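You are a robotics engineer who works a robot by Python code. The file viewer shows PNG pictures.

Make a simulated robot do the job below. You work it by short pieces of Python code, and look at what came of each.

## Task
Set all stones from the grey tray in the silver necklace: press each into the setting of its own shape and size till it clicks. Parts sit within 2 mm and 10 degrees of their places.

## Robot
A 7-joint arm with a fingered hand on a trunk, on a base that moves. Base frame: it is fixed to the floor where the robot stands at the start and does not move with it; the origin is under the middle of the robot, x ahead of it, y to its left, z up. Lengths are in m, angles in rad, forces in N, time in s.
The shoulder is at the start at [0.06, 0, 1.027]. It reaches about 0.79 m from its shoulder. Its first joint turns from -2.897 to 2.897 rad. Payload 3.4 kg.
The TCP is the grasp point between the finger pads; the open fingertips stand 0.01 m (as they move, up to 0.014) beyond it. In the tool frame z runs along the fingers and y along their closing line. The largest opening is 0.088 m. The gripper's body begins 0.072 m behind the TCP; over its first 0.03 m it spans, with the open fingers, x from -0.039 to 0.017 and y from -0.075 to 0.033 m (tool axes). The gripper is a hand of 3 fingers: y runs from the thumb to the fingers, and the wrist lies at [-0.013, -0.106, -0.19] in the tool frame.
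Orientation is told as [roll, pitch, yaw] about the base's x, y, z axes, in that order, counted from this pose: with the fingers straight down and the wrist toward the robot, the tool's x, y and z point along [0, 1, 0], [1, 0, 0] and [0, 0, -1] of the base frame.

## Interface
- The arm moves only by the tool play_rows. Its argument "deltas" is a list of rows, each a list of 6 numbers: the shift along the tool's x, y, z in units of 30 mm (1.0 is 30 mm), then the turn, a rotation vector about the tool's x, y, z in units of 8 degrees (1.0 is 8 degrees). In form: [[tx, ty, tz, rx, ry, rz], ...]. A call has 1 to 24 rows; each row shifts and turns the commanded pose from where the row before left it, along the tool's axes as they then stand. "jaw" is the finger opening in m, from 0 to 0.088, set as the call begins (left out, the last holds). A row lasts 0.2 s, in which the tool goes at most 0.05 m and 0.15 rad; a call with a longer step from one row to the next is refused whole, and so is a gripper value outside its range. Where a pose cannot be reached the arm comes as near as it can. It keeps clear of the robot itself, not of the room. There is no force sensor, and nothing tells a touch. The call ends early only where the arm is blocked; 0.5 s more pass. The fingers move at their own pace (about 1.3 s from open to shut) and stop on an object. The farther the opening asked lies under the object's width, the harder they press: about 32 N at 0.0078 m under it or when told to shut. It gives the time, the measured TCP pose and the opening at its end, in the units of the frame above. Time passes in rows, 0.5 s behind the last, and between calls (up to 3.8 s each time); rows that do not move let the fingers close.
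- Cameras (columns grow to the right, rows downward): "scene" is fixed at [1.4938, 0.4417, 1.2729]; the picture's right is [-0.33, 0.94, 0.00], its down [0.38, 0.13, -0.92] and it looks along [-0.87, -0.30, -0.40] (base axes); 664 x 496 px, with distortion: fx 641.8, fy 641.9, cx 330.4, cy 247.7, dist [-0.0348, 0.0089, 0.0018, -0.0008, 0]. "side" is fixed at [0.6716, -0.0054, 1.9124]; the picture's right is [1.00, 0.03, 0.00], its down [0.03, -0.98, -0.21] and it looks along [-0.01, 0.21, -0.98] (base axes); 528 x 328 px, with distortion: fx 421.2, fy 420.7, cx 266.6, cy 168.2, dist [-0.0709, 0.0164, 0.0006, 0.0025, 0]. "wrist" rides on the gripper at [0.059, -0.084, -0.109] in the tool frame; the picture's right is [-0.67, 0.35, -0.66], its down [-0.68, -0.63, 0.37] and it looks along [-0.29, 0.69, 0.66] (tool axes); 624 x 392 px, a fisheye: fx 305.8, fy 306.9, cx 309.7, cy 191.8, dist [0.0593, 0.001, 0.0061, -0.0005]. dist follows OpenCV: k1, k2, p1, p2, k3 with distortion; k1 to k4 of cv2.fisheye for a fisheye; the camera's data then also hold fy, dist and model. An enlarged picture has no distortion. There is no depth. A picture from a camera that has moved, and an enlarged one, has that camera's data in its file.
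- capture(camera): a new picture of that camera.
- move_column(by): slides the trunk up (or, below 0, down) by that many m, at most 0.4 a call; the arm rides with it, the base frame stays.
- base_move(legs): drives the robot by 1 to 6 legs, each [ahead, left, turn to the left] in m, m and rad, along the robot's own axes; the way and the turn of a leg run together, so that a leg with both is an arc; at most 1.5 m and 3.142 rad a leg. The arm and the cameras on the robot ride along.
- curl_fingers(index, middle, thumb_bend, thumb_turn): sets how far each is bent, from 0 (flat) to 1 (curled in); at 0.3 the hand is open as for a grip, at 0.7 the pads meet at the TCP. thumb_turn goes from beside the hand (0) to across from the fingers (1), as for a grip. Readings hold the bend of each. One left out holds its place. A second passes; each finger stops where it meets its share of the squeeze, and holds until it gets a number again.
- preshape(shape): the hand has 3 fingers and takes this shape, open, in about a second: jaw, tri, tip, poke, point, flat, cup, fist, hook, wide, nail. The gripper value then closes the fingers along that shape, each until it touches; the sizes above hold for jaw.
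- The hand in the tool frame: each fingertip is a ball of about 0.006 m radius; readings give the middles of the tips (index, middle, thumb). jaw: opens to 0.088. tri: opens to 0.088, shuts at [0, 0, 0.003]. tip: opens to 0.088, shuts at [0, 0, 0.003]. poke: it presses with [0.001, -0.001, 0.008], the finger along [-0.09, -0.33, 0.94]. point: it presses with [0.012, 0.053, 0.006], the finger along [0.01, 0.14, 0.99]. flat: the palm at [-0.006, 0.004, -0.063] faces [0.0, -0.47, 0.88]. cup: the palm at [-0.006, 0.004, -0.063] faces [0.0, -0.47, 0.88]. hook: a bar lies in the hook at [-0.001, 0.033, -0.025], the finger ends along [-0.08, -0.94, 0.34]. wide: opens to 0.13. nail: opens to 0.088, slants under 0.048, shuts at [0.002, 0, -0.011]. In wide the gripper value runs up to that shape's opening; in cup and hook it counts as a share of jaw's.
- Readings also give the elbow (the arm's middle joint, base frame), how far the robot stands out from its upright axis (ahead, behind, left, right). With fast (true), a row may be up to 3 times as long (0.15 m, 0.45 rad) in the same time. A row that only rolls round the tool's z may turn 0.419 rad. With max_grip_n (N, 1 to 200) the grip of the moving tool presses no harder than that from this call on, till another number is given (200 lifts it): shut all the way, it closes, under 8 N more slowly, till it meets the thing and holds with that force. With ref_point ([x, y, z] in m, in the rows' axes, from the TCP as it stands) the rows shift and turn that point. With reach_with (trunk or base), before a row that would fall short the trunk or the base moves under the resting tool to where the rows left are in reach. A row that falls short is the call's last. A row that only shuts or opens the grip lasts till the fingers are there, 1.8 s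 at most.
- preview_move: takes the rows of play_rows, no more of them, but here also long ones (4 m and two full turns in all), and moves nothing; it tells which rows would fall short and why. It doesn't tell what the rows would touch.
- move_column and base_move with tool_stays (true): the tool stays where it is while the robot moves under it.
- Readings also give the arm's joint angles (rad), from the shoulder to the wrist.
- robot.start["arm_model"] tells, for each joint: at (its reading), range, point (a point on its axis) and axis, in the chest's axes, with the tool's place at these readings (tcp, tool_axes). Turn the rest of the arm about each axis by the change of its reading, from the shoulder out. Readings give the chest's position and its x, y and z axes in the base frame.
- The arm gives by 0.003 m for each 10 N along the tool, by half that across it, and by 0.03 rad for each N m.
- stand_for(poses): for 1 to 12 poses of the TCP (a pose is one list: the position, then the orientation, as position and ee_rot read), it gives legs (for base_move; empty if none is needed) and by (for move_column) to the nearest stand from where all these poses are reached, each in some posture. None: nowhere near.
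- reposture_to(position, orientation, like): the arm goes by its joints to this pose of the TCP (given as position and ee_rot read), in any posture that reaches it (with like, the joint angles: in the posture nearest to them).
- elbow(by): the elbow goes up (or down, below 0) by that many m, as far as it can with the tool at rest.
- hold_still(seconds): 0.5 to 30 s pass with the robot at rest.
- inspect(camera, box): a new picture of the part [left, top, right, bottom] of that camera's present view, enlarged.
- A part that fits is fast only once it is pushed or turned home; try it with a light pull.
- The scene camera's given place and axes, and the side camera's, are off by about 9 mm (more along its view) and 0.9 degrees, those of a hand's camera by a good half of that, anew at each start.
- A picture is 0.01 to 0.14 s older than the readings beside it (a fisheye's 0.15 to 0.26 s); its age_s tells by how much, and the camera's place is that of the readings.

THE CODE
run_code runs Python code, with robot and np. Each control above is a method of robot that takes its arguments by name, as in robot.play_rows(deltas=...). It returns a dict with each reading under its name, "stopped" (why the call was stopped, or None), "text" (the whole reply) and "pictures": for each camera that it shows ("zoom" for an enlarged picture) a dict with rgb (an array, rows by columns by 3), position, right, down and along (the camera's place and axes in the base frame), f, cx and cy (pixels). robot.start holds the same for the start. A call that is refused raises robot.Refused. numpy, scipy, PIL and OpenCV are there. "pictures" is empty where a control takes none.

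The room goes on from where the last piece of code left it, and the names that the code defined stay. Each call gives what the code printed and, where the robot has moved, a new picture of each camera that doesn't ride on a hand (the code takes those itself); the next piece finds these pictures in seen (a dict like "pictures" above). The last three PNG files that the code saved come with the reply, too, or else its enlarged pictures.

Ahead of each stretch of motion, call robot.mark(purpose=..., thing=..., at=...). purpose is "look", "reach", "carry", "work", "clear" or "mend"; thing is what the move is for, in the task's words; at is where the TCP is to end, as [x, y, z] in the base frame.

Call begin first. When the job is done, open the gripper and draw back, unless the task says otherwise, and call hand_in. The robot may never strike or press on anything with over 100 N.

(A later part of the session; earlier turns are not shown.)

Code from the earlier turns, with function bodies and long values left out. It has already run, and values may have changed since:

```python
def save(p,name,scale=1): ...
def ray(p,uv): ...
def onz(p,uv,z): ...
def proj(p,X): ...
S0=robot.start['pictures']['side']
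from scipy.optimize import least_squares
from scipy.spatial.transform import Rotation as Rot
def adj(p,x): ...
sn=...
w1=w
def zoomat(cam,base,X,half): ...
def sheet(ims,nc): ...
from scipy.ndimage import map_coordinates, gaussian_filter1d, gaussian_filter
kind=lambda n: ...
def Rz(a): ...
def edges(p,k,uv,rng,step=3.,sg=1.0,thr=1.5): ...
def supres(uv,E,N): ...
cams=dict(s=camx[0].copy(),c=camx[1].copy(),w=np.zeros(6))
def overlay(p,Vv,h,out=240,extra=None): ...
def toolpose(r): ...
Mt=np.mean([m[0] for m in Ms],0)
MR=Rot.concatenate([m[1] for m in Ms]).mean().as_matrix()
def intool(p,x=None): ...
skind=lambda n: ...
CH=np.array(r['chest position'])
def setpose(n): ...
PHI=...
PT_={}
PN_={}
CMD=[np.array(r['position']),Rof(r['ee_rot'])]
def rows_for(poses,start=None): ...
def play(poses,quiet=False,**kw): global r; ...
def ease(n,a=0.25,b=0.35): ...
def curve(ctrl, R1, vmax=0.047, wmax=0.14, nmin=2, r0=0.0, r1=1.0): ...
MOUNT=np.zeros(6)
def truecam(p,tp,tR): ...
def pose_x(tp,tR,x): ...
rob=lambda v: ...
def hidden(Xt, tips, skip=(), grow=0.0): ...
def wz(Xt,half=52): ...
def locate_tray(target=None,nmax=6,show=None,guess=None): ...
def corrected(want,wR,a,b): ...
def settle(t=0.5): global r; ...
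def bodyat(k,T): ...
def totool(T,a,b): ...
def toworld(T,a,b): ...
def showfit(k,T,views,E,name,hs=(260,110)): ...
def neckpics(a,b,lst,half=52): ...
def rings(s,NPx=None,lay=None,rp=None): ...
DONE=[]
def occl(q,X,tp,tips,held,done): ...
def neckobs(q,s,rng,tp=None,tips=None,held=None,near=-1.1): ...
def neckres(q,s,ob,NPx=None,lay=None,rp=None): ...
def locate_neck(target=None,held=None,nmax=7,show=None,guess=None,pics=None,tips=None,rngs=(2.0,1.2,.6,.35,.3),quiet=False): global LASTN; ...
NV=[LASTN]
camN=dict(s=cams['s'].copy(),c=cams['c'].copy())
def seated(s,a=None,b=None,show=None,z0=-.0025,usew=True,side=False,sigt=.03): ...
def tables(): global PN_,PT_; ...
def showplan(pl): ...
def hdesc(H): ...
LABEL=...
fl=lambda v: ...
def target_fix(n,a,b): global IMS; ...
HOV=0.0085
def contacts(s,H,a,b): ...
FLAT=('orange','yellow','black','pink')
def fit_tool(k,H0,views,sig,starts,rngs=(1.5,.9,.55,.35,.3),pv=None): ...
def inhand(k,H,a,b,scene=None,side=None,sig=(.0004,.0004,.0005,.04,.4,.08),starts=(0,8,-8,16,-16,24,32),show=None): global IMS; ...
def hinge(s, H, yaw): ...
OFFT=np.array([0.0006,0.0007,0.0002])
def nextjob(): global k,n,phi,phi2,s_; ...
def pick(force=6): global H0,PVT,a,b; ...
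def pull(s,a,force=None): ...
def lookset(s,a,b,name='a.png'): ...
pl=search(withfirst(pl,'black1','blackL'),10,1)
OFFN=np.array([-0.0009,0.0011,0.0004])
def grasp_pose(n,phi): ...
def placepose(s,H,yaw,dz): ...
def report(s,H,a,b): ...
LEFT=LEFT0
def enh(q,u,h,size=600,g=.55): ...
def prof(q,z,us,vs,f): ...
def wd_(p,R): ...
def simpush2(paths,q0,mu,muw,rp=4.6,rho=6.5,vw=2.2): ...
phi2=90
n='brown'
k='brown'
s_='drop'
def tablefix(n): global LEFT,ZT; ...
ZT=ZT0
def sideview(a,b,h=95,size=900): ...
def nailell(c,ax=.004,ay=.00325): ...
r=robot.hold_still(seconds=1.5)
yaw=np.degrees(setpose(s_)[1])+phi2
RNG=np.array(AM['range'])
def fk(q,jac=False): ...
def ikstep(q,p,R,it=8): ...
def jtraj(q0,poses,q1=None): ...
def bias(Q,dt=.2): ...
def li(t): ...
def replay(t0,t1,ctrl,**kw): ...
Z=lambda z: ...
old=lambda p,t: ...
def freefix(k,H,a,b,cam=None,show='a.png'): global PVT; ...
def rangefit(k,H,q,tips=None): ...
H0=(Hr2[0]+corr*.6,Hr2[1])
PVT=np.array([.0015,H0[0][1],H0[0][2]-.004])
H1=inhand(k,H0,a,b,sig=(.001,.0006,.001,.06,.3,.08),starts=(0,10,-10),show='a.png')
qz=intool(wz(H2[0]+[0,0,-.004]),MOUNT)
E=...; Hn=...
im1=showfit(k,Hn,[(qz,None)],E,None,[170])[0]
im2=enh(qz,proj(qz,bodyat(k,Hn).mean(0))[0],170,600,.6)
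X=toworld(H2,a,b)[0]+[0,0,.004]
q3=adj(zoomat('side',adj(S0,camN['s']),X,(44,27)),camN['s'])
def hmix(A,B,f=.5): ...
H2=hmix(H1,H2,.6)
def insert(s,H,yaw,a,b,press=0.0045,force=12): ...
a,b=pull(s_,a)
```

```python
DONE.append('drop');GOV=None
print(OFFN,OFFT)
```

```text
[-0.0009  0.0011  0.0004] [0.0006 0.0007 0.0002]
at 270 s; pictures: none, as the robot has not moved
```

```python
OFFN=np.array([-.00095,.0009,.00068])
ZH=-.00218
def stoneobs(q,s,rng,tp,tips,held):
    k=skind(s);X,a0=setpose(s);Vv=bodyat(k,(X+[0,0,ZH],Rz(a0)));uv=proj(q,Vv);ppm=q['f']/((Vv.mean(0)-q['position'])@q['along'])/1000
    if k in('white','black'): return Vv,np.zeros((0,2)),np.zeros((0,2)),ppm
    e,nn=edges(q,k,uv,max(2,rng*ppm),step=4,sg=1.3,thr=1.5)
    if len(e):
        j=(uv@nn.T).argmax(0);ok=j>=len(Vv)//2
        Xe=q['position']+ray(q,e)*np.linalg.norm(Vv[j]-q['position'],axis=1)[:,None]
        ok&=occl(q,Xe,tp,tips,held,[]);e,nn=e[ok],nn[ok]
    return Vv,e,nn,ppm
def locate_neck(target=None,held=None,nmax=8,show=None,free=False,rngs=(2.0,1.2,.6,.35,.3),quiet=False):
    tp,tR=toolpose(r);tips=r['fingertips'];tp=tp+[-.001,0,0];sg=np.array([.0009,.0009,.0008])
    if free: tp=tp*[.4,.4,.15]+(CMD[0]+OFFN)*[.6,.6,.85];sg=np.array([.0005,.0005,.0003])
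    c=[]
    for s in sn:
        Xt=(rings(s)[0]-tp)@tR;u=proj(intool(w1,MOUNT),Xt.mean(0))[0]
        if 45<u[0]<580 and 35<u[1]<357 and (Xt.mean(0)-Mt)@MR[:,2]>0.03 and hidden(Xt[::4],tips).mean()<.85: c.append((np.linalg.norm(Xt.mean(0))+(0.01 if s in DONE else 0),s))
    pics=neckpics(tp,tR,[s for _,s in sorted(c)[:nmax]]);x=np.zeros(6)
    for rng in rngs:
        a,b=pose_x(tp,tR,x);E={s:neckobs(truecam(p,a,b),s,rng,(a,b),tips,held) for s,p in pics.items() if s not in DONE}
        F={s:stoneobs(truecam(p,a,b),s,rng,(a,b),tips,held) for s,p in pics.items() if s in DONE}
        def res(a,b):
            o={s:neckres(truecam(pics[s],a,b),s,E[s]) for s in E}
            o.update({s:supres(proj(truecam(pics[s],a,b),Vv),e,nn)/ppm for s,(Vv,e,nn,ppm) in F.items() if len(e)});return o
        f=lambda x:np.concatenate([rob(v/(rng/3))*.4 for v in res(*pose_x(tp,tR,x)).values()]+[x[:3]/sg,x[3:]/.002])
        sol=least_squares(f,x,x_scale=1e-3);x=sol.x
    a,b=pose_x(tp,tR,x);q={s:(len(v),round(float(np.median(np.abs(v))),2)) for s,v in res(a,b).items() if len(v)};sd=np.sqrt(np.diag(np.linalg.inv(sol.jac.T@sol.jac)))[:3]
    if not quiet: print('neck fix: vision-reading mm',np.round((a-toolpose(r)[0])*1000,2),'mrad',np.round(x[3:]*1000,1),'vision-cmd',np.round((a-CMD[0])*1000,2),np.round(Rot.from_matrix(b@CMD[1].T).as_rotvec()*1000,1),'sd',np.round(sd*1000,2),q)
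    if show: save(sheet([overlay(truecam(p,a,b),F[s][0] if s in F else rings(s)[0],200,330) for s,p in pics.items()],4),show)
    global LASTN;LASTN=dict(r=r,pics=pics,pose=(a,b),held=held,done=list(DONE),tips=tips)
    return a,b
DONE.remove('drop');a,b=locate_neck(held=('brown',totool((setpose('drop')[0]+[0,0,ZH],Rz(setpose('drop')[1])),a,b)),free=True,show='a.png');DONE.append('drop')
x=seated('drop',a,b,z0=-.002)
qs=adj(S0,camN['s']);BOX=onz(qs,np.array([[346,97],[438,70],[469,143],[375,172.]]),0.826)[:,:2];print(BOX)
def inpoly(P,p,m):
    e=np.roll(P,-1,0)-P;nn=np.c_[e[:,1],-e[:,0]]/np.linalg.norm(e,axis=1)[:,None];d=((p[:2]-P)*nn).sum(1);sg=np.sign(((P.mean(0)-P)*nn).sum(1));return (d*sg>-m).all()
def floor_ok(ps,start,tgt):
    P=np.vstack([start]+[p for p,_ in ps]);P=np.vstack([P[:-1]*(1-f)+P[1:]*f for f in(0,.33,.66)])
    for p in P:
        near=min(np.linalg.norm((p-e)[:2])/.02+max(0,e[2]-p[2])*1e3 for e in(start,tgt))
        need=0.849 if inpoly(BOX,p,.04) else 0.826
        e=start if np.linalg.norm((p-start)[:2])<np.linalg.norm((p-tgt)[:2]) else tgt
        if p[2]<min(need,e[2]-.0005+np.linalg.norm((p-e)[:2])*.9): return False
    return True
def route(tgt,wR,h0,h1,vmax=.045,wmax=.135,verbose=True):
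    q0=np.array(r['joint angles']);best=None;p0=CMD[0]
    out=(p0+tgt)/2-CH;out[2]=0;out/=np.linalg.norm(out)
    for bul in(0,.08,.16):
        for r0,r1 in((.03,.95),(.03,.75),(.2,.97)):
            for up in(0,.015,.03,.05):
                m=(p0+tgt)/2+out*bul;m[2]=max(p0[2]+h0*.6,tgt[2]+h1)+up
                ps=curve([p0+[0,0,h0+up],m,tgt+[0,0,h1+up],tgt+[0,0,h1*.55],tgt],wR,vmax=vmax,wmax=wmax,r0=r0,r1=r1)
                if floor_ok(ps,p0,tgt): break
            else: continue
            if len(ps)>24: continue
            Q=jtraj(q0,ps);dq=np.abs(np.diff(Q,axis=0));mg=np.minimum(Q-RNG[:,0],RNG[:,1]-Q).min()
            c=(dq**2).sum()*4+dq.max()*3+len(ps)*.12+max(0,.2-mg)*30+bul*2
            if best is None or c<best[0]: best=(c,ps,Q,bul,r0,r1,up,dq.max(),mg)
    c,ps,Q,bul,r0,r1,up,mx,mg=best
    if verbose: print('route',len(ps),'rows bulge',bul,'turn',r0,r1,'top',round(max(p[2] for p,_ in ps),3),'max joint step',round(mx,2),'margin',round(mg,2),'end',np.round(Q[-1],2))
    return ps
tables();y1,d1,c1,cl=PT_['purple2',270];PT_['purple2',270]=(y1,d1,1.0,cl)
pl=[p for p in pl if p[0] in LEFT];showplan(pl)
```

```text
neck fix: vision-reading mm [-0.53  0.15 -0.32] mrad [ 0.1 -0.4 -1. ] vision-cmd [-1.17  0.86  0.24] [ 2.9 -0.3  4. ] sd [0.1  0.06 0.15] {'drop': (16, 0.04), 'greenL': (142, 0.02), 'blueL': (35, 0.03)}
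seated drop mm [-0.02 -0.04 -2.73] rot deg [ 0.3 -0.1  0. ] [(9, 0.02)]
[[0.872  0.429 ]
 [1.1313 0.5206]
 [1.2044 0.3114]
 [0.9472 0.2224]]
33.6 cost phi phi2 y1 y2 d1 d2 c1 c2
yellow1 sqR [  2.18 270.   270.    18.19   0.03   0.4    0.48  63.09  99.  ]
orange2 rectR [  3.67 270.   270.   -47.96  90.03   0.45   0.51   3.53  99.  ]
yellow2 sqL [  7.89 315.   315.    14.12  45.03   0.55   0.31   1.65  99.  ]
white2 triL [  2.01 300.   180.    13.53   0.03   0.43   0.32   3.29  99.  ]
green1 greenL [  0.95 255.   300.   -35.17  30.03   0.32   0.31   3.02   3.55]
blue2 blueR [  0.38 270.   300.   -20.17  30.03   0.5    0.37   2.9   99.  ]
pink1 hexR [  0.94 240.   300.   -34.97  30.03   0.35   0.43  32.63  99.  ]
black2 blackR [  2.35 270.   270.    22.77   0.03   0.41   0.43   2.77  99.  ]
green2 greenR [  0.31 285.   300.    -5.16  30.03   0.48   0.36   9.32  99.  ]
white1 triR [  1.26 180.   180.   -33.52   0.03   0.4    0.42  56.44  99.  ]
purple2 ovalL [  5.64 270.   270.   -60.38  90.03   0.45   0.36   1.    99.  ]
red2 redL [  0.31 285.   300.    -5.16  30.03   0.43   0.35  44.84   3.05]
purple1 ovalR [  2.87 270.   270.    19.68  90.03   0.36   0.45  38.45   3.66]
red1 redR [  2.8  225.   255.   -65.17 -14.97   0.36   0.5    4.65   2.33]
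at 270 s; pictures: a.png
```

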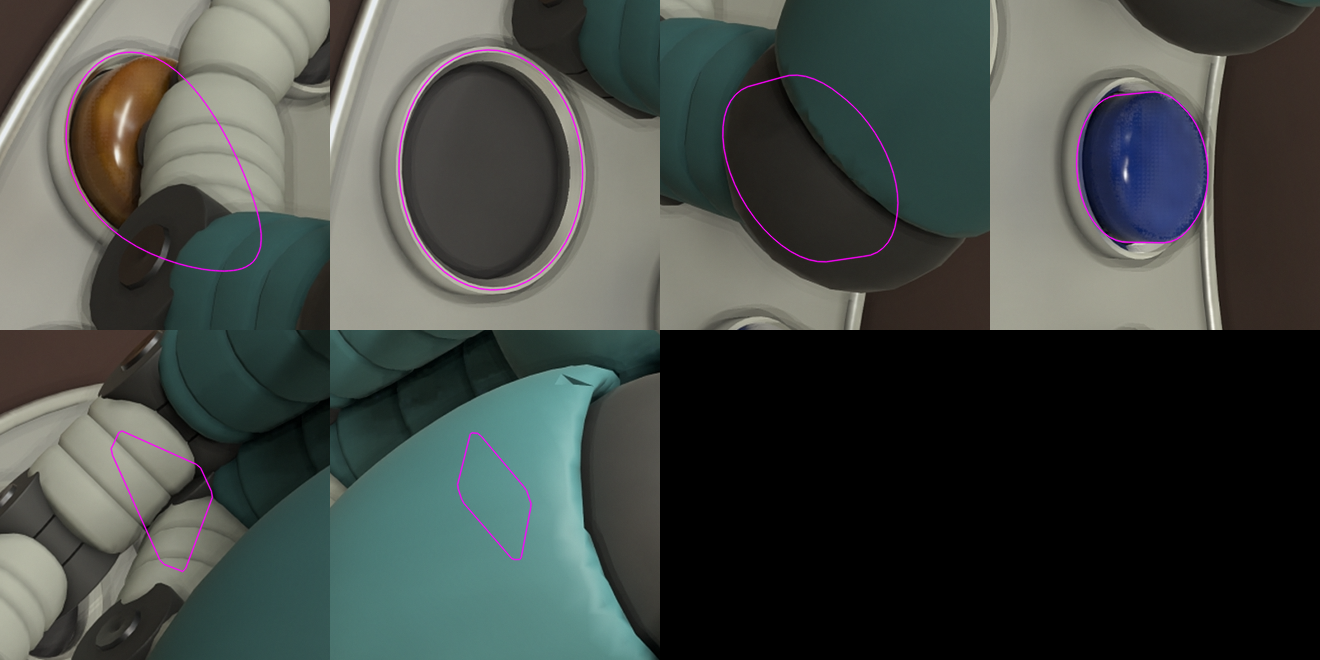

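```python
def _gs0(k,phi):
    if k in FLAT and not(k=='yellow' and phi%90): return -0.0002,-0.0016,0.0012
    if k=='white': return 0.0006,-0.0016,0.0012
    if k=='yellow': return 0.0009,-0.0019,0.0012
    return 0.0008,-0.0019,0.0014
def checked(ps):
    pv=robot.preview_move(deltas=rows_for(ps[:24]))['text'].split('\n')[0]
    assert 'every row is in reach' in pv,pv
def approach(n,phi,extra=0.0025):
    want,wR,wd=grasp_pose(n,phi);tgt=want+[0,0,HOV]-OFFT
    ps=route(tgt,wR,.035,.045,vmax=.048,wmax=.145);checked(ps)
    robot.mark(purpose='reach',thing=LABEL[kind(n)],at=fl(want))
    play(ps,jaw=float(wd+extra));settle()
    a,b=locate_tray(n);st,sc,_=target_fix(n,a,b);print('to go',np.round((want-a)*1000,2))
    return a,b,st,sc
def carry(n,s,phi2,H,dz=0.005,vmax=.042,wmax=.125):
    k=kind(n);yaw=np.degrees(setpose(s)[1])+phi2;want,wR=placepose(s,H,yaw,dz);tgt=want-OFFN
    ps=route(tgt,wR,.025,.03,vmax=vmax,wmax=wmax);checked(ps)
    robot.mark(purpose='carry',thing=LABEL[k],at=fl(want-[0,0,dz+.002]))
    play(ps);settle()
    a,b=locate_neck(held=(k,H),free=True);NV.append(LASTN);print('gap',r['finger_gap'],'joints',r['joint angles'])
    return a,b,yaw
def lift(n,s,H0,force=10):
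    robot.mark(purpose='carry',thing=LABEL[kind(n)],at=fl(setpose(s)[0]))
    play([(CMD[0]+[0,0,dz],CMD[1]) for dz in(.003,.010,.015)],max_grip_n=force);settle();print(r['finger_gap'],r['fingertips'])
    return locate_tray(None) if len(LEFT)>2 else toolpose(r)
def close(n,phi,a,b,force):
    want,wR,wd=grasp_pose(n,phi);d=want-a
    if -0.0001<d[2]<0.0008: d[2]=0
    if np.abs(d).max()<0.0003: d*=0
    if np.any(d): play([(CMD[0]+d,CMD[1])]*4,jaw=0.0,max_grip_n=force)
    else: play([(CMD[0],CMD[1])],jaw=0.0,max_grip_n=force)
    settle();print(r['finger_gap'],r['fingertips'])
    a,b=locate_tray(None);print('TCP height',round((a[2]-ZT)*1000,2))
    st,sc,H=target_fix(n,a,b);print(hdesc(H));return a,b,H
def picklift(force=10):
    global a,b,H1
    if not pick(): return False
    LEFT.remove(n);a,b=lift(n,s_,H0,force)
    H1=inhand(k,H0,a,b,scene=cams['c'],sig=(.001,.001,.001,.1,.4,.08),starts=(0,10,-10,20),show='a.png')
    return True
nextjob();picklift(12)
```

```text
yellow1 sqR [  2.18 270.   270.    18.19   0.03   0.4    0.48  63.09  99.  ]
route 16 rows bulge 0.16 turn 0.03 0.95 top 0.868 max joint step 0.09 margin 0.55 end [ 0.85  0.65  0.44  1.86  0.75  0.32 -1.54]
t 274.4 pos [0.6386 0.1293 0.8111] err mm [ 0.   1.5 -0.4] rot mrad [0. 1. 4.] gap 0.0188 tips [0.0021, 0.0155, -0.0107] [0.0016, -0.0157, -0.0121]  {"joints allow a turn about the tool's z of": [3.491, -2.269]}
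tray fix: vision-reading mm [-0.14  0.09 -0.35] mrad [-1.6 -3.   0.3] vision-cmd [-0.01  1.57 -0.64] [-1.5 -1.6  4.5] {'purple1': 0.04, 'black2': 0.07, 'purple2': 0.04, 'yellow1': 0.03}
target yellow1 shift mm/deg [-0.01  0.    0.  ] [(156, 0.02)] 131
to go [ 0.61 -0.87 -7.66]
t 275.8 pos [0.6397 0.1279 0.8037] err mm [ 0.5  0.9 -0.1] rot mrad [7. 2. 2.] gap 0.0188 tips [0.0021, 0.0155, -0.0107] [0.0016, -0.0157, -0.0121]  {"joints allow a turn about the tool's z of": [3.491, -2.094]}
tray fix: vision-reading mm [-0.67 -0.25  0.31] mrad [-1.8 -2.5 -1.6] vision-cmd [-0.14  1.1  -0.12] [ 5.1 -0.1  0.2] {'purple1': 0.05, 'black2': 0.07, 'purple2': 0.04, 'yellow1': 0.03}
to go [ 0.13  0.48 -0.52] in tool [ 0.39 -0.29  0.52]
target yellow1 shift mm/deg [0.01 0.   0.  ] [(171, 0.03)] 146
t 277.7 pos [0.6392 0.129  0.8032] err mm [-0.1  1.6 -0.1] rot mrad [7. 2. 2.] gap 0.0125 tips [0.003, 0.0101, -0.0111] [0.0014, -0.0131, -0.0116]  {"joints allow a turn about the tool's z of": [3.491, -2.094]}
0.0124 [[0.003, 0.0101, -0.0111], [-0.0071, -0.0025, -0.0479], [0.0014, -0.0131, -0.0116]]
tray fix: vision-reading mm [ 0.02 -0.57  0.1 ] mrad [-1.8 -3.4 -1.9] vision-cmd [-0.19  0.99 -0.01] [ 5.1 -1.  -0.1] {'purple1': 0.05, 'black2': 0.07, 'purple2': 0.04}
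TCP height -1.49
target yellow1 shift mm/deg [ 0.34  0.21 -0.1 ] [(123, 0.05)] 80
pivot mm [ 0.32 -0.43 -5.99] base z -1.49 roll 0.2 pitch -0.3 yaw 90.2
t 279.4 pos [0.6399 0.1279 0.8176] err mm [ 0.6  0.5 -0.7] rot mrad [7. 2. 2.] gap 0.0111 tips [0.0016, 0.0106, -0.0095] [0.0014, -0.0131, -0.0116]  {"joints allow a turn about the tool's z of": [0.698, -2.094]}
0.0111 [[0.0016, 0.0106, -0.0095], [-0.0075, -0.0018, -0.0501], [0.0014, -0.0131, -0.0116]]
tray fix: vision-reading mm [-0.43  0.31  0.32] mrad [-2.2 -3.1 -1.4] vision-cmd [ 0.06  0.98 -0.29] [ 4.6 -0.7  0.3] {'purple1': 0.04, 'black2': 0.07, 'purple2': 0.05}
in hand: pivot mm [ 0.35 -0.73 -5.75] base z -1.26 roll 3.4 pitch 2.0 yaw 89.5 pivot shift [ 0.04 -0.27  0.29] [(125, 0.04), (49, 0.06)] 133
at 280 s; pictures: scene, side, b.png, a.png
```

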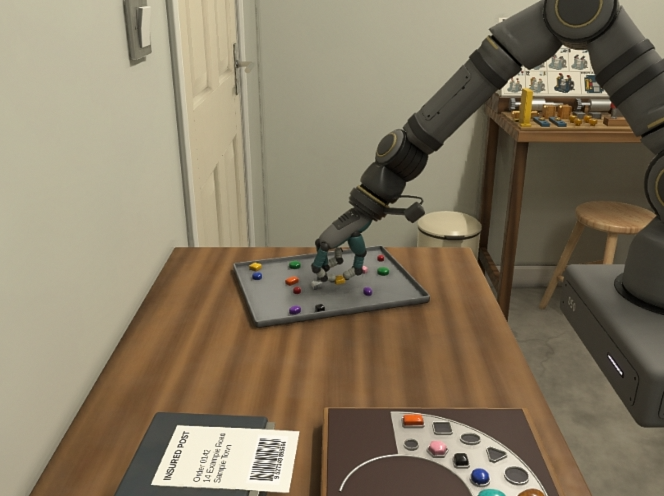

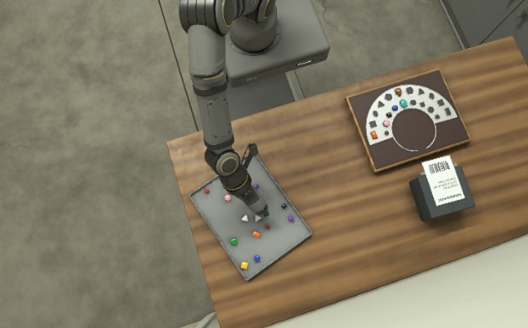

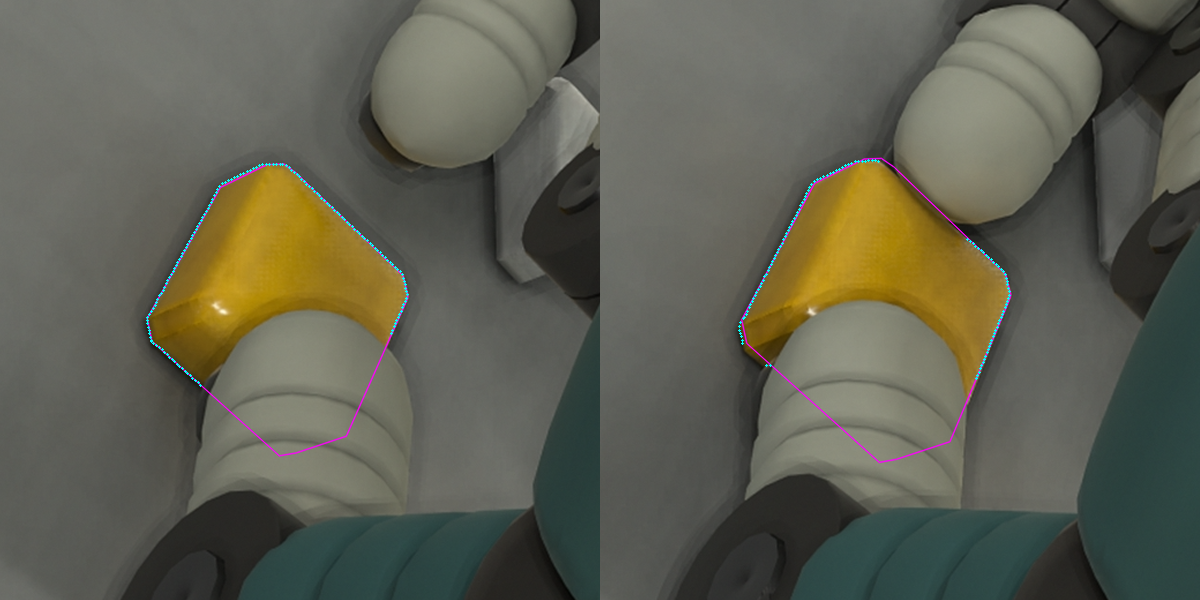

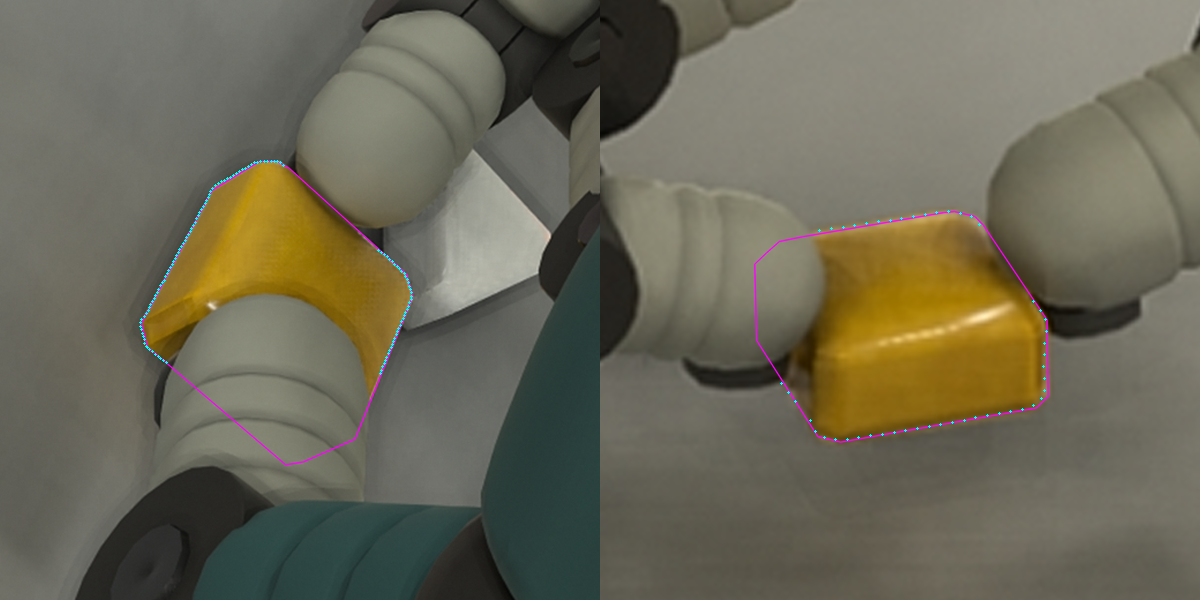

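```python
def carryfit(dz=0.005,**kw):
    global a,b,yaw,H2
    a,b,yaw=carry(n,s_,phi2,H1,dz=dz,**kw)
    H2=inhand(k,H1,a,b,scene=camN['c'],sig=(.001,.0004,.0007,.06,.3,.06),starts=(0,8,-8,16),show='a.png')
    return report(s_,H2,a,b)
carryfit()
```

```text
route 21 rows bulge 0.16 turn 0.03 0.95 top 0.867 max joint step 0.33 margin 0.55 end [-1.7   1.13 -1.06  1.41  0.53  0.67  0.81]
t 285.1 pos [1.1332 0.421  0.8333] err mm [0.2 0.2 0.8] rot mrad [ 0. -1.  1.] gap 0.0097 tips [0.0035, 0.0115, -0.01] [0.0015, -0.013, -0.0113]  {"joints allow a turn about the tool's z of": [0.873, -2.443]}
neck fix: vision-reading mm [-1.94  0.36  0.02] mrad [-0.   2.7  1.8] vision-cmd [-1.78  0.57  0.86] [0.3 1.7 2.3] sd [0.03 0.06 0.07] {'sqR': (51, 0.09), 'rectR': (104, 0.03), 'ovalR': (51, 0.02), 'redR': (42, 0.05), 'blackR': (39, 0.03), 'blueR': (132, 0.06), 'redL': (93, 0.03)}
gap 0.0097 joints [-1.703, 1.124, -1.052, 1.426, 0.52, 0.656, 0.812]
in hand: pivot mm [ 0.28 -1.03 -5.15] base z -0.75 roll 11.9 pitch 2.4 yaw 89.7 pivot shift [-0.02 -0.3   0.73] [(152, 0.05)] 92
stone vs sqR (tool x,y; height) mm [-0.77 -0.31  4.47] yaw 0.3
at 286 s; pictures: scene, side, a.png
```

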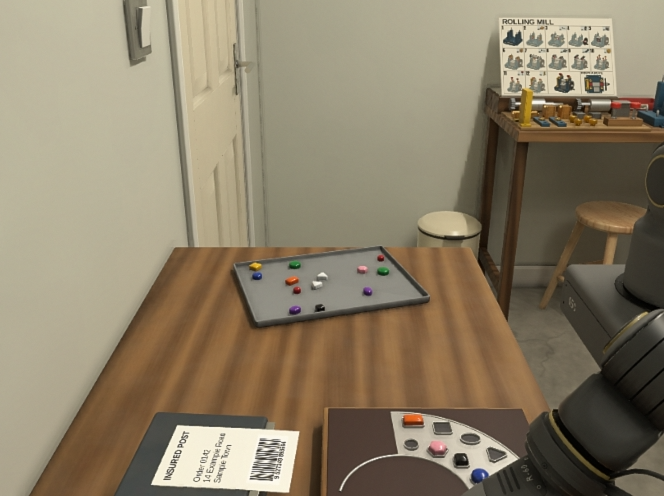

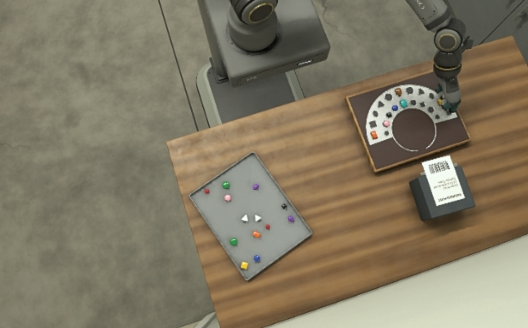

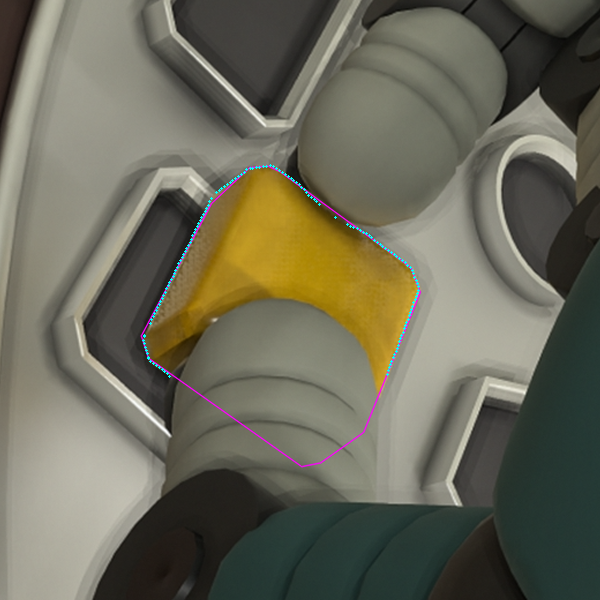

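```python
H2s=inhand(k,H2,a,b,side=camN['s'],sig=(.001,.0004,.0007,.06,.3,.06),starts=(0,5,-5),show='a.png');report(s_,H2s,a,b)
q=truecam(LASTN['pics'][s_],a,b);save(overlay(q,rings(s_)[0],230,600),'b.png')
contacts(s_,H2,a,b)
```

```text
in hand: pivot mm [ 0.19 -0.78 -4.84] base z -0.48 roll 13.8 pitch 3.4 yaw 90.7 pivot shift [-0.05  0.26  0.36] [(151, 0.04), (19, 0.22)] 109
stone vs sqR (tool x,y; height) mm [-0.74 -0.08  4.12] yaw 1.3
[ 5.86 -7.06  3.37] outside by -0.74
[ 4.72 -8.25  3.66] outside by 0.43
[-8.36 -8.33  6.42] outside by 1.50
[-9.53 -7.16  6.61] outside by 1.77
[-9.72  6.2   6.09] outside by 1.78
[-8.58  7.39  5.8 ] outside by 1.01
[4.5  7.47 3.05] outside by -0.45
[5.67 6.29 2.85] outside by -1.63
at 286 s; pictures: a.png, b.png
```

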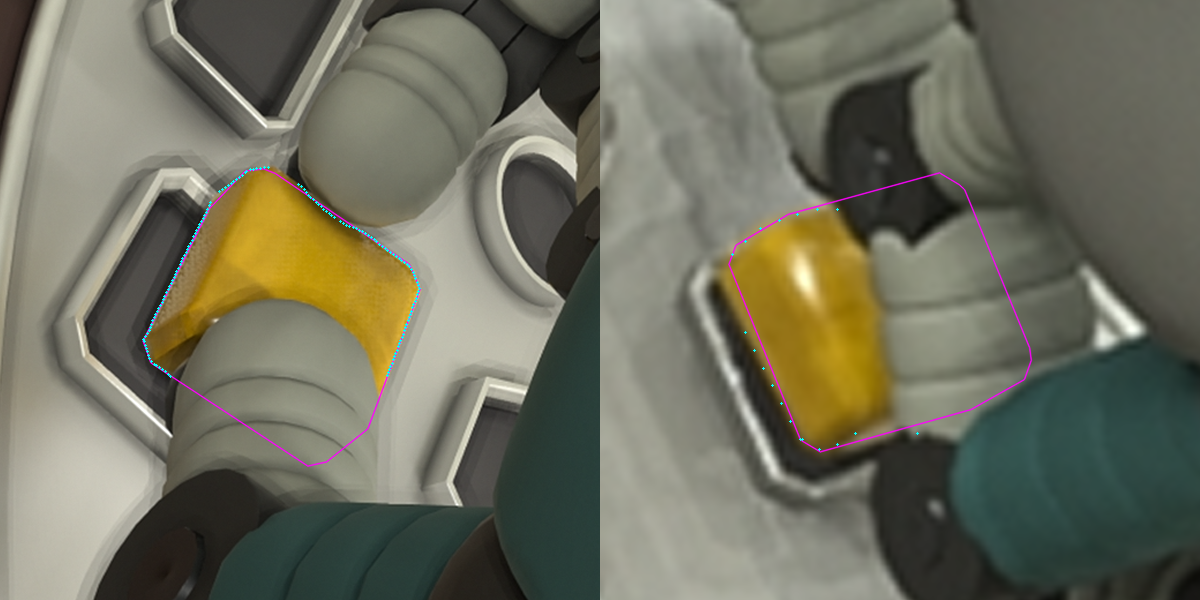

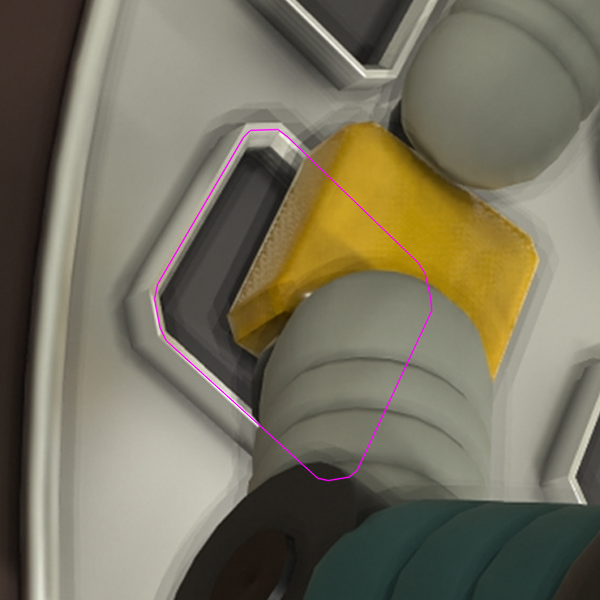

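```python
H2=hmix(H2,H2s)
a,b=insert(s_,H2,yaw,a,b,press=0.0045,force=None)
x=seated(s_,a,b,show='a.png',z0=-.002,sigt=.08)
```

```text
t 287.5 pos [1.1333 0.4231 0.8248] err mm [-0.5  2.2  3.2] rot mrad [-4.  1. -2.] gap 0.0105 tips [0.0026, 0.0101, -0.0111] [0.0015, -0.013, -0.0113]  {"joints allow a turn about the tool's z of": [0.873, -2.443]}
neck fix: vision-reading mm [-0.69 -1.47  1.32] mrad [ 1.5 -0.2  1.7] vision-cmd [-1.19  0.65  4.36] [-2.2  1.2 -0.4] sd [0.04 0.06 0.07] {'sqR': (33, 0.04), 'ovalR': (51, 0.03), 'rectR': (85, 0.02), 'redR': (13, 0.08), 'blackR': (41, 0.04), 'blueR': (134, 0.05), 'redL': (92, 0.06), 'rectL': (34, 0.08)}
TCP over rim -3.42 err in tool [0.59 0.12 1.  ] 0.0111
seated sqR mm [ 0.08 -0.05 -2.2 ] rot deg [0.1 1.6 0. ] [(40, 0.02)]
at 288 s; pictures: scene, side, a.png
```

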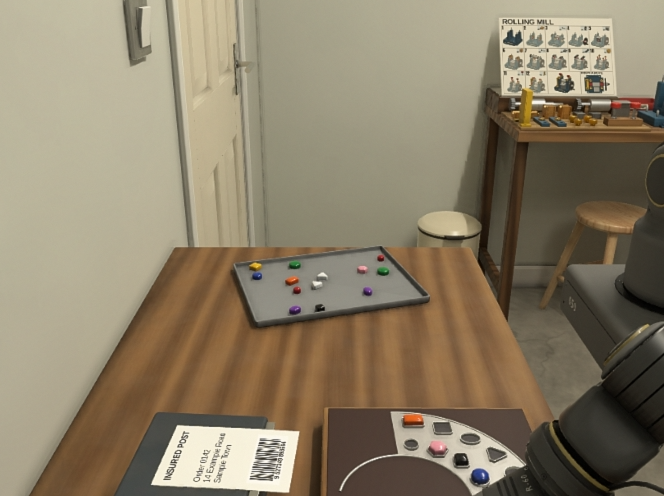

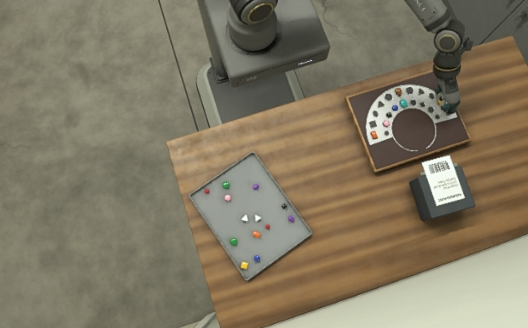

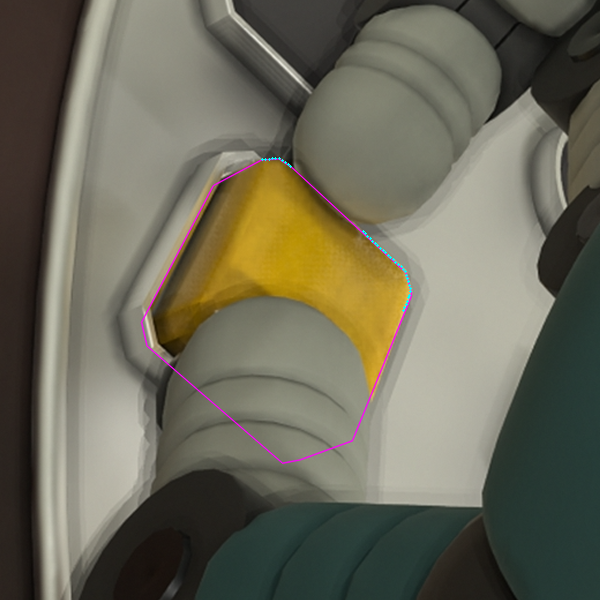

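```python
def pullcheck():
    global a,b
    a,b=pull(s_,a);lookset(s_,a,b);seated(s_,a,b,z0=-.002)
pullcheck()
```

```text
t 289.4 pos [1.1334 0.4219 0.8308] err mm [-0.4  1.  -0.8] rot mrad [ 1.  4. -2.] gap 0.0014 tips [0.0039, 0.0034, -0.0106] [0.0039, -0.0067, -0.0134]  {"joints allow a turn about the tool's z of": [0.873, -2.443]}
neck fix: vision-reading mm [-1.06 -0.1   1.11] mrad [-0.7  1.1  1.5] vision-cmd [-1.66  1.01  0.57] [-0.1  5.  -0.5] sd [0.04 0.06 0.07] {'sqR': (37, 0.03), 'rectR': (95, 0.03), 'ovalR': (94, 0.03), 'blackR': (66, 0.04), 'blueR': (134, 0.03), 'redL': (92, 0.03)}
TCP over rim 2.87 gap 0.0 [[0.0035, 0.0033, -0.0097], [-0.007, -0.0031, -0.0413], [0.0027, -0.0054, -0.0119]]
seated sqR mm [ 0.05 -0.03 -2.16] rot deg [0.2 0.3 0. ] [(10, 0.03)]
at 290 s; pictures: scene, side, a.png
```

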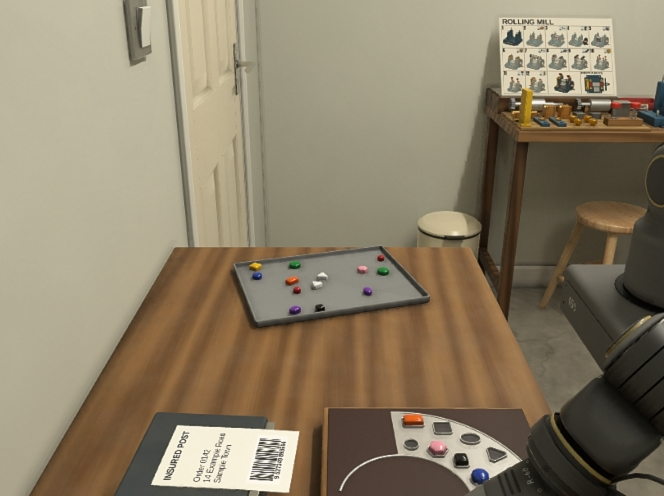

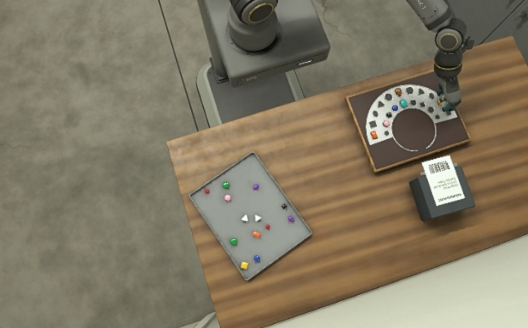

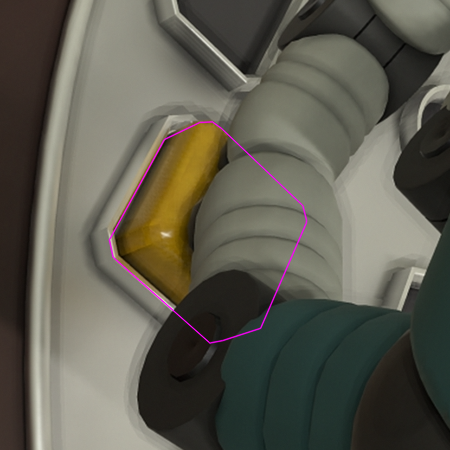

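```python
DONE.append('sqR')
def options(n,s):
    for ph in PHI[kind(n)]:
        if (n,ph) in PT_:
            y1,d1,c1,cl=PT_[n,ph];print(n,ph,round(y1,1),round(d1,3),round(c1,2),{o:round(c,1) for o,c in cl.items() if o in LEFT})
    for ph in PHI[skind(s)]:
        if (s,ph) in PN_:
            y1,d1,c1,cl=PN_[s,ph];print(s,ph,round(y1,1),round(d1,3),{o:round(c,1) for o,c in cl.items() if o in DONE})
options('orange2','rectR');options('yellow2','sqL')
```

```text
orange2 0 42.0 0.516 42.45 {}
orange2 270 -48.0 0.454 53.01 {'red2': 3.5}
rectR 180 0.0 0.502 {'sqR': -1.0}
rectR 270 90.0 0.51 {}
yellow2 270 -30.9 0.522 -1.8 {}
yellow2 315 14.1 0.552 1.65 {}
sqL 0 90.0 0.378 {'hexL': 2.6}
sqL 180 -90.0 0.471 {'hexL': 0.6}
sqL 225 -45.0 0.393 {'rectL': 1.8}
sqL 270 0.0 0.321 {'rectL': 0.9}
sqL 315 45.0 0.314 {}
at 290 s; pictures: none, as the robot has not moved
```

```python
nextjob();phi,phi2=0,180
picklift(12)
```

```text
orange2 rectR [  3.67 270.   270.   -47.96  90.03   0.45   0.51   3.53  99.  ]
route 19 rows bulge 0.16 turn 0.03 0.95 top 0.868 max joint step 0.32 margin 0.75 end [ 0.55  0.99  0.11  1.16  0.68  0.88 -1.65]
t 294.9 pos [0.6414 0.05   0.8103] err mm [-0.   0.8 -1.2] rot mrad [ 2.  4. -2.] gap 0.0218 tips [0.0019, 0.0169, -0.0103] [0.002, -0.018, -0.0107]  {"joints allow a turn about the tool's z of": [2.793, -0.524]}
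tray fix: vision-reading mm [0.15 0.52 0.58] mrad [ 0.4 -2.7 -1.4] vision-cmd [ 0.13  1.28 -0.61] [ 2.3  0.9 -3.3] {'red2': 0.04, 'white2': 0.09, 'white1': 0.06, 'purple2': 0.04, 'black2': 0.1, 'orange2': 0.04}
target orange2 shift mm/deg [ 0.05 -0.04  0.89] [(161, 0.02)] 134
to go [ 0.47 -0.58 -7.69]
t 296.5 pos [0.6417 0.0496 0.8038] err mm [-0.2  1.  -0. ] rot mrad [ 6.  2. -4.] gap 0.0218 tips [0.0019, 0.0169, -0.0103] [0.002, -0.018, -0.0107]  {"joints allow a turn about the tool's z of": [2.793, -0.524]}
tray fix: vision-reading mm [0.4  0.34 0.51] mrad [-2.1 -0.8 -1.1] vision-cmd [0.25 1.11 0.31] [ 4.3  1.4 -4.7] {'red2': 0.05, 'white2': 0.09, 'white1': 0.06, 'purple2': 0.04, 'black2': 0.11, 'orange2': 0.02}
to go [-0.12  0.17 -0.92] in tool [ 0.09 -0.18  0.92]
target orange2 shift mm/deg [0.01 0.06 0.23] [(172, 0.04)] 143
t 298.6 pos [0.6431 0.0494 0.802 ] err mm [ 1.3  0.5 -0.9] rot mrad [ 6.  2. -4.] gap 0.0148 tips [0.0018, 0.0128, -0.0098] [0.0014, -0.0152, -0.0108]  {"joints allow a turn about the tool's z of": [2.793, -0.524]}
0.0148 [[0.0018, 0.0128, -0.0098], [-0.0073, -0.0022, -0.0487], [0.0014, -0.0152, -0.0108]]
tray fix: vision-reading mm [-0.77  0.19  1.42] mrad [-1.4 -1.4 -0.6] vision-cmd [0.5  0.84 0.54] [ 4.9  0.8 -4.2] {'red2': 0.06, 'white2': 0.08, 'white1': 0.06, 'purple2': 0.04, 'black2': 0.11}
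TCP height -1.37
target orange2 shift mm/deg [-0.18  0.19  0.02] [(135, 0.05)] 94
pivot mm [ 0.03 -1.   -5.87] base z -1.37 roll 0.1 pitch -0.1 yaw 0.3
t 300.1 pos [0.6427 0.0506 0.8175] err mm [ 0.9  1.7 -0.4] rot mrad [ 6.  2. -4.] gap 0.0138 tips [0.0034, 0.0118, -0.01] [0.0014, -0.0152, -0.0108]  {"joints allow a turn about the tool's z of": [2.793, -0.524]}
0.0138 [[0.0034, 0.0118, -0.01], [-0.0073, -0.0022, -0.0487], [0.0014, -0.0152, -0.0108]]
tray fix: vision-reading mm [-0.33 -0.38 -0.2 ] mrad [-1.4 -1.  -0.6] vision-cmd [ 0.54  1.26 -0.38] [ 4.9  1.2 -4.3] {'red2': 0.07, 'white2': 0.09, 'white1': 0.06, 'purple2': 0.04, 'black2': 0.11}
in hand: pivot mm [ 0.35 -1.25 -5.39] base z -0.90 roll 3.6 pitch -0.6 yaw 1.4 pivot shift [ 0.33 -0.27  0.55] [(134, 0.02), (43, 0.03)] 149
at 301 s; pictures: scene, side, b.png, a.png
```

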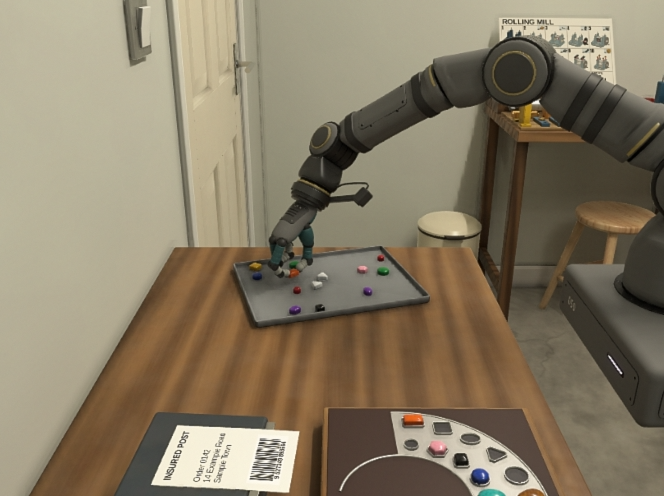

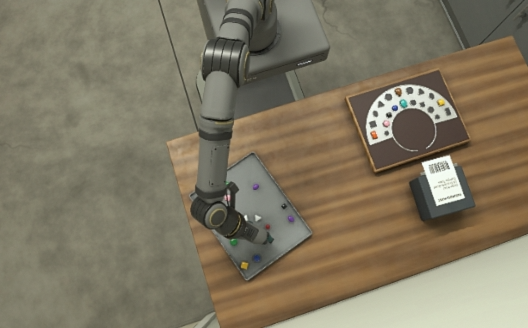

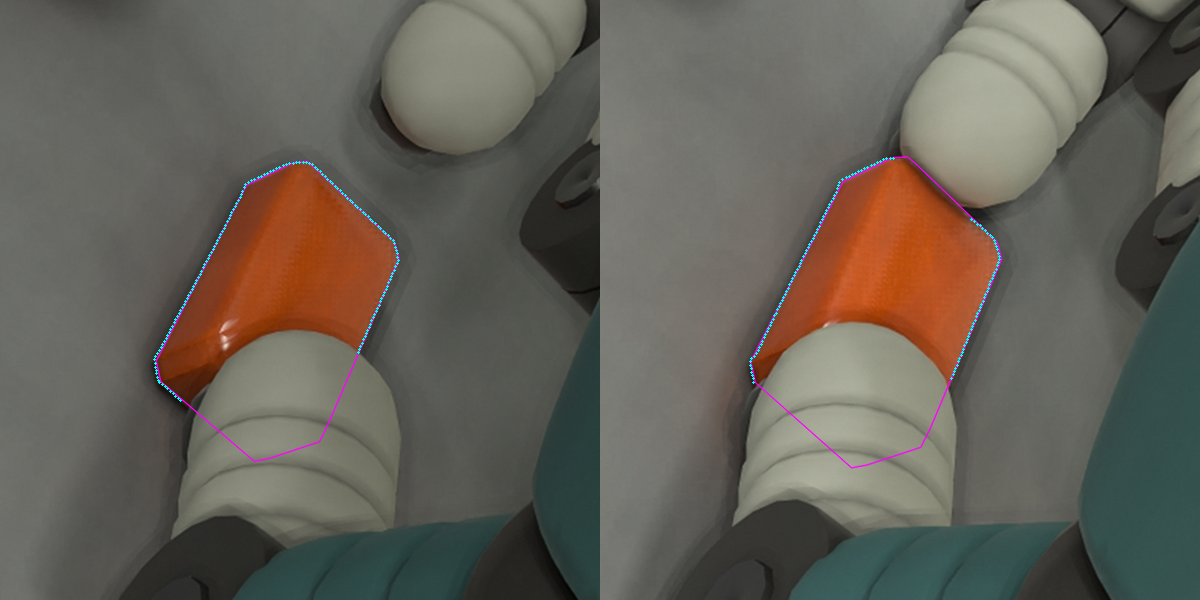

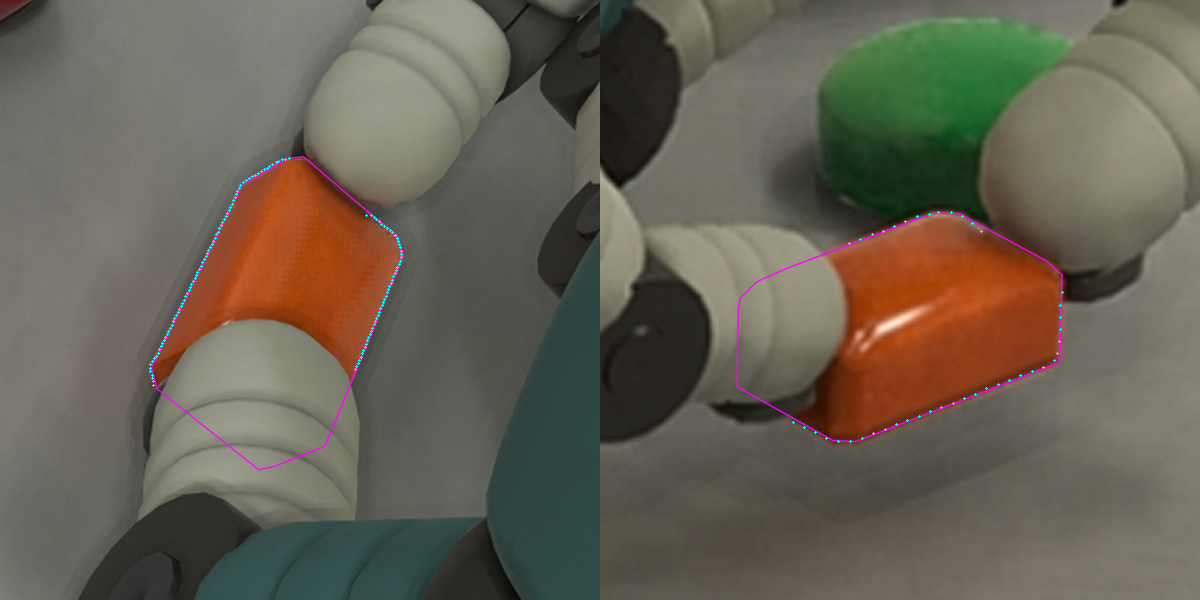

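```python
def finepath(ctrl,R1,r0,r1,N=48):
    C=np.array([CMD[0]]+[np.array(c,float) for c in ctrl]);t=np.linspace(0,1,300)[:,None,None];B=np.repeat(C[None],300,0)
    while B.shape[1]>1: B=B[:,:-1]*(1-t)+B[:,1:]*t
    B=B[:,0];L=np.r_[0,np.cumsum(np.linalg.norm(np.diff(B,axis=0),axis=1))]+np.arange(300)*1e-12;rv=Rot.from_matrix(R1@CMD[1].T).as_rotvec();R0_=CMD[1].copy()
    def at(s):
        f=np.clip((s-r0)/(r1-r0),0,1);return np.array([np.interp(s*L[-1],L,B[:,i]) for i in range(3)]),Rot.from_rotvec(rv*f).as_matrix()@R0_
    return at,L[-1],np.linalg.norm(rv)
def retime(at,L,ang,r0,r1,q0,vmax,wmax,qmax):
    s=np.linspace(0,1,41);Q=jtraj(q0,[at(x) for x in s[1:]]);dq=np.abs(np.diff(Q,axis=0)).max(1);df=np.diff(np.clip((s-r0)/(r1-r0),0,1))*ang
    w=np.maximum(np.maximum(L/40/vmax,df/wmax),dq/qmax);w=np.maximum(w,gaussian_filter1d(w,1.5,mode='nearest'));w=gaussian_filter1d(w,.7,mode='nearest')
    T=np.r_[0,np.cumsum(w)];N=int(np.ceil(T[-1]+3.2));a_,b_=2.5/N,3.9/N
    ss=np.interp(ease(N,a_,b_)*T[-1],T,s);return [at(x) for x in ss],Q
def route(tgt,wR,h0,h1,vmax=.045,wmax=.135,qmax=.2,verbose=True,nmax=24):
    q0=np.array(r['joint angles']);best=None;p0=CMD[0]
    out=(p0+tgt)/2-CH;out[2]=0;out/=np.linalg.norm(out)
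    for bul in(0,.08,.16,.24):
        for r0,r1 in((.02,.96),(.02,.7),(.25,.97)):
            for up in(0,.01,.02,.035,.05):
                m=(p0+tgt)/2+out*bul;m[2]=max(p0[2]+h0*.6,tgt[2]+h1)+up
                at,L,ang=finepath([p0+[0,0,h0+up],m,tgt+[0,0,h1+up],tgt+[0,0,h1*.55],tgt],wR,r0,r1)
                if floor_ok([at(x) for x in ease(20)],p0,tgt): break
            else: continue
            ps,Q=retime(at,L,ang,r0,r1,q0,vmax,wmax,qmax)
            P=np.array([p0]+[p for p,_ in ps]);Rs=[CMD[1]]+[R for _,R in ps]
            if np.linalg.norm(np.diff(P,axis=0),axis=1).max()>.0495 or max(Rot.from_matrix(A@B.T).magnitude() for A,B in zip(Rs[1:],Rs[:-1]))>.149 or not floor_ok(ps,p0,tgt): continue
            mg=np.minimum(Q-RNG[:,0],RNG[:,1]-Q).min();c=len(ps)*.25+np.abs(np.diff(Q,axis=0)).sum()*.15+max(0,.2-mg)*30+bul*2+(50 if len(ps)>nmax else 0)
            if best is None or c<best[0]: best=(c,ps,Q,bul,r0,r1,mg)
    c,ps,Q,bul,r0,r1,mg=best
    if verbose: print('route',len(ps),'rows bulge',bul,'turn',r0,r1,'top',round(max(p[2] for p,_ in ps),3),'max joint step',np.abs(np.diff(jtraj(q0,ps),axis=0)).max().round(2),'margin',round(mg,2),'end',np.round(Q[-1],2))
    return ps
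def carry(n,s,phi2,H,dz=0.005,vmax=.042,wmax=.125,qmax=.16,force=None):
    k=kind(n);yaw=np.degrees(setpose(s)[1])+phi2;want,wR=placepose(s,H,yaw,dz);tgt=want-OFFN
    ps=route(tgt,wR,.025,.03,vmax=vmax,wmax=wmax,qmax=qmax);checked(ps);assert len(ps)<=24
    robot.mark(purpose='carry',thing=LABEL[k],at=fl(want-[0,0,dz+.002]))
    play(ps,**(dict(max_grip_n=force) if force else {}));settle()
    a,b=locate_neck(held=(k,H),free=True);NV.append(LASTN);print('gap',r['finger_gap'],'joints',r['joint angles'])
    return a,b,yaw
OFFN=np.array([-.0012,.0008,.0007])
TILT=1.0
carryfit(force=8)
```

```text
route 22 rows bulge 0.16 turn 0.02 0.96 top 0.871 max joint step 0.15 margin 0.84 end [-1.55  1.17 -1.    1.22  0.47  0.75  0.86]
t 306.4 pos [1.1514 0.3982 0.8322] err mm [-0.6  2.2 -0.6] rot mrad [-2.  6.  3.] gap 0.0 tips [0.0032, 0.0026, -0.0099] [0.0024, -0.0056, -0.0122]  {"joints allow a turn about the tool's z of": [0.524, -2.094]}
neck fix: vision-reading mm [-0.65 -0.95  1.31] mrad [-0.2  2.3  1.6] vision-cmd [-1.28  1.27  0.73] [-0.3  7.6  0.2] sd [0.07 0.11 0.15] {'rectR': (48, 0.01), 'hexR': (96, 0.03)}
gap 0.0 joints [-1.546, 1.159, -0.983, 1.227, 0.445, 0.744, 0.873]
in hand: pivot mm [ 0.35 -1.25 -5.39] base z -0.90 roll 3.6 pitch -0.6 yaw 1.4 pivot shift [0. 0. 0.] [(0, None)] 0
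stone vs rectR (tool x,y; height) mm [ 0.05 -0.48  5.03] yaw 0.0
at 307 s; pictures: scene, side, a.png
```

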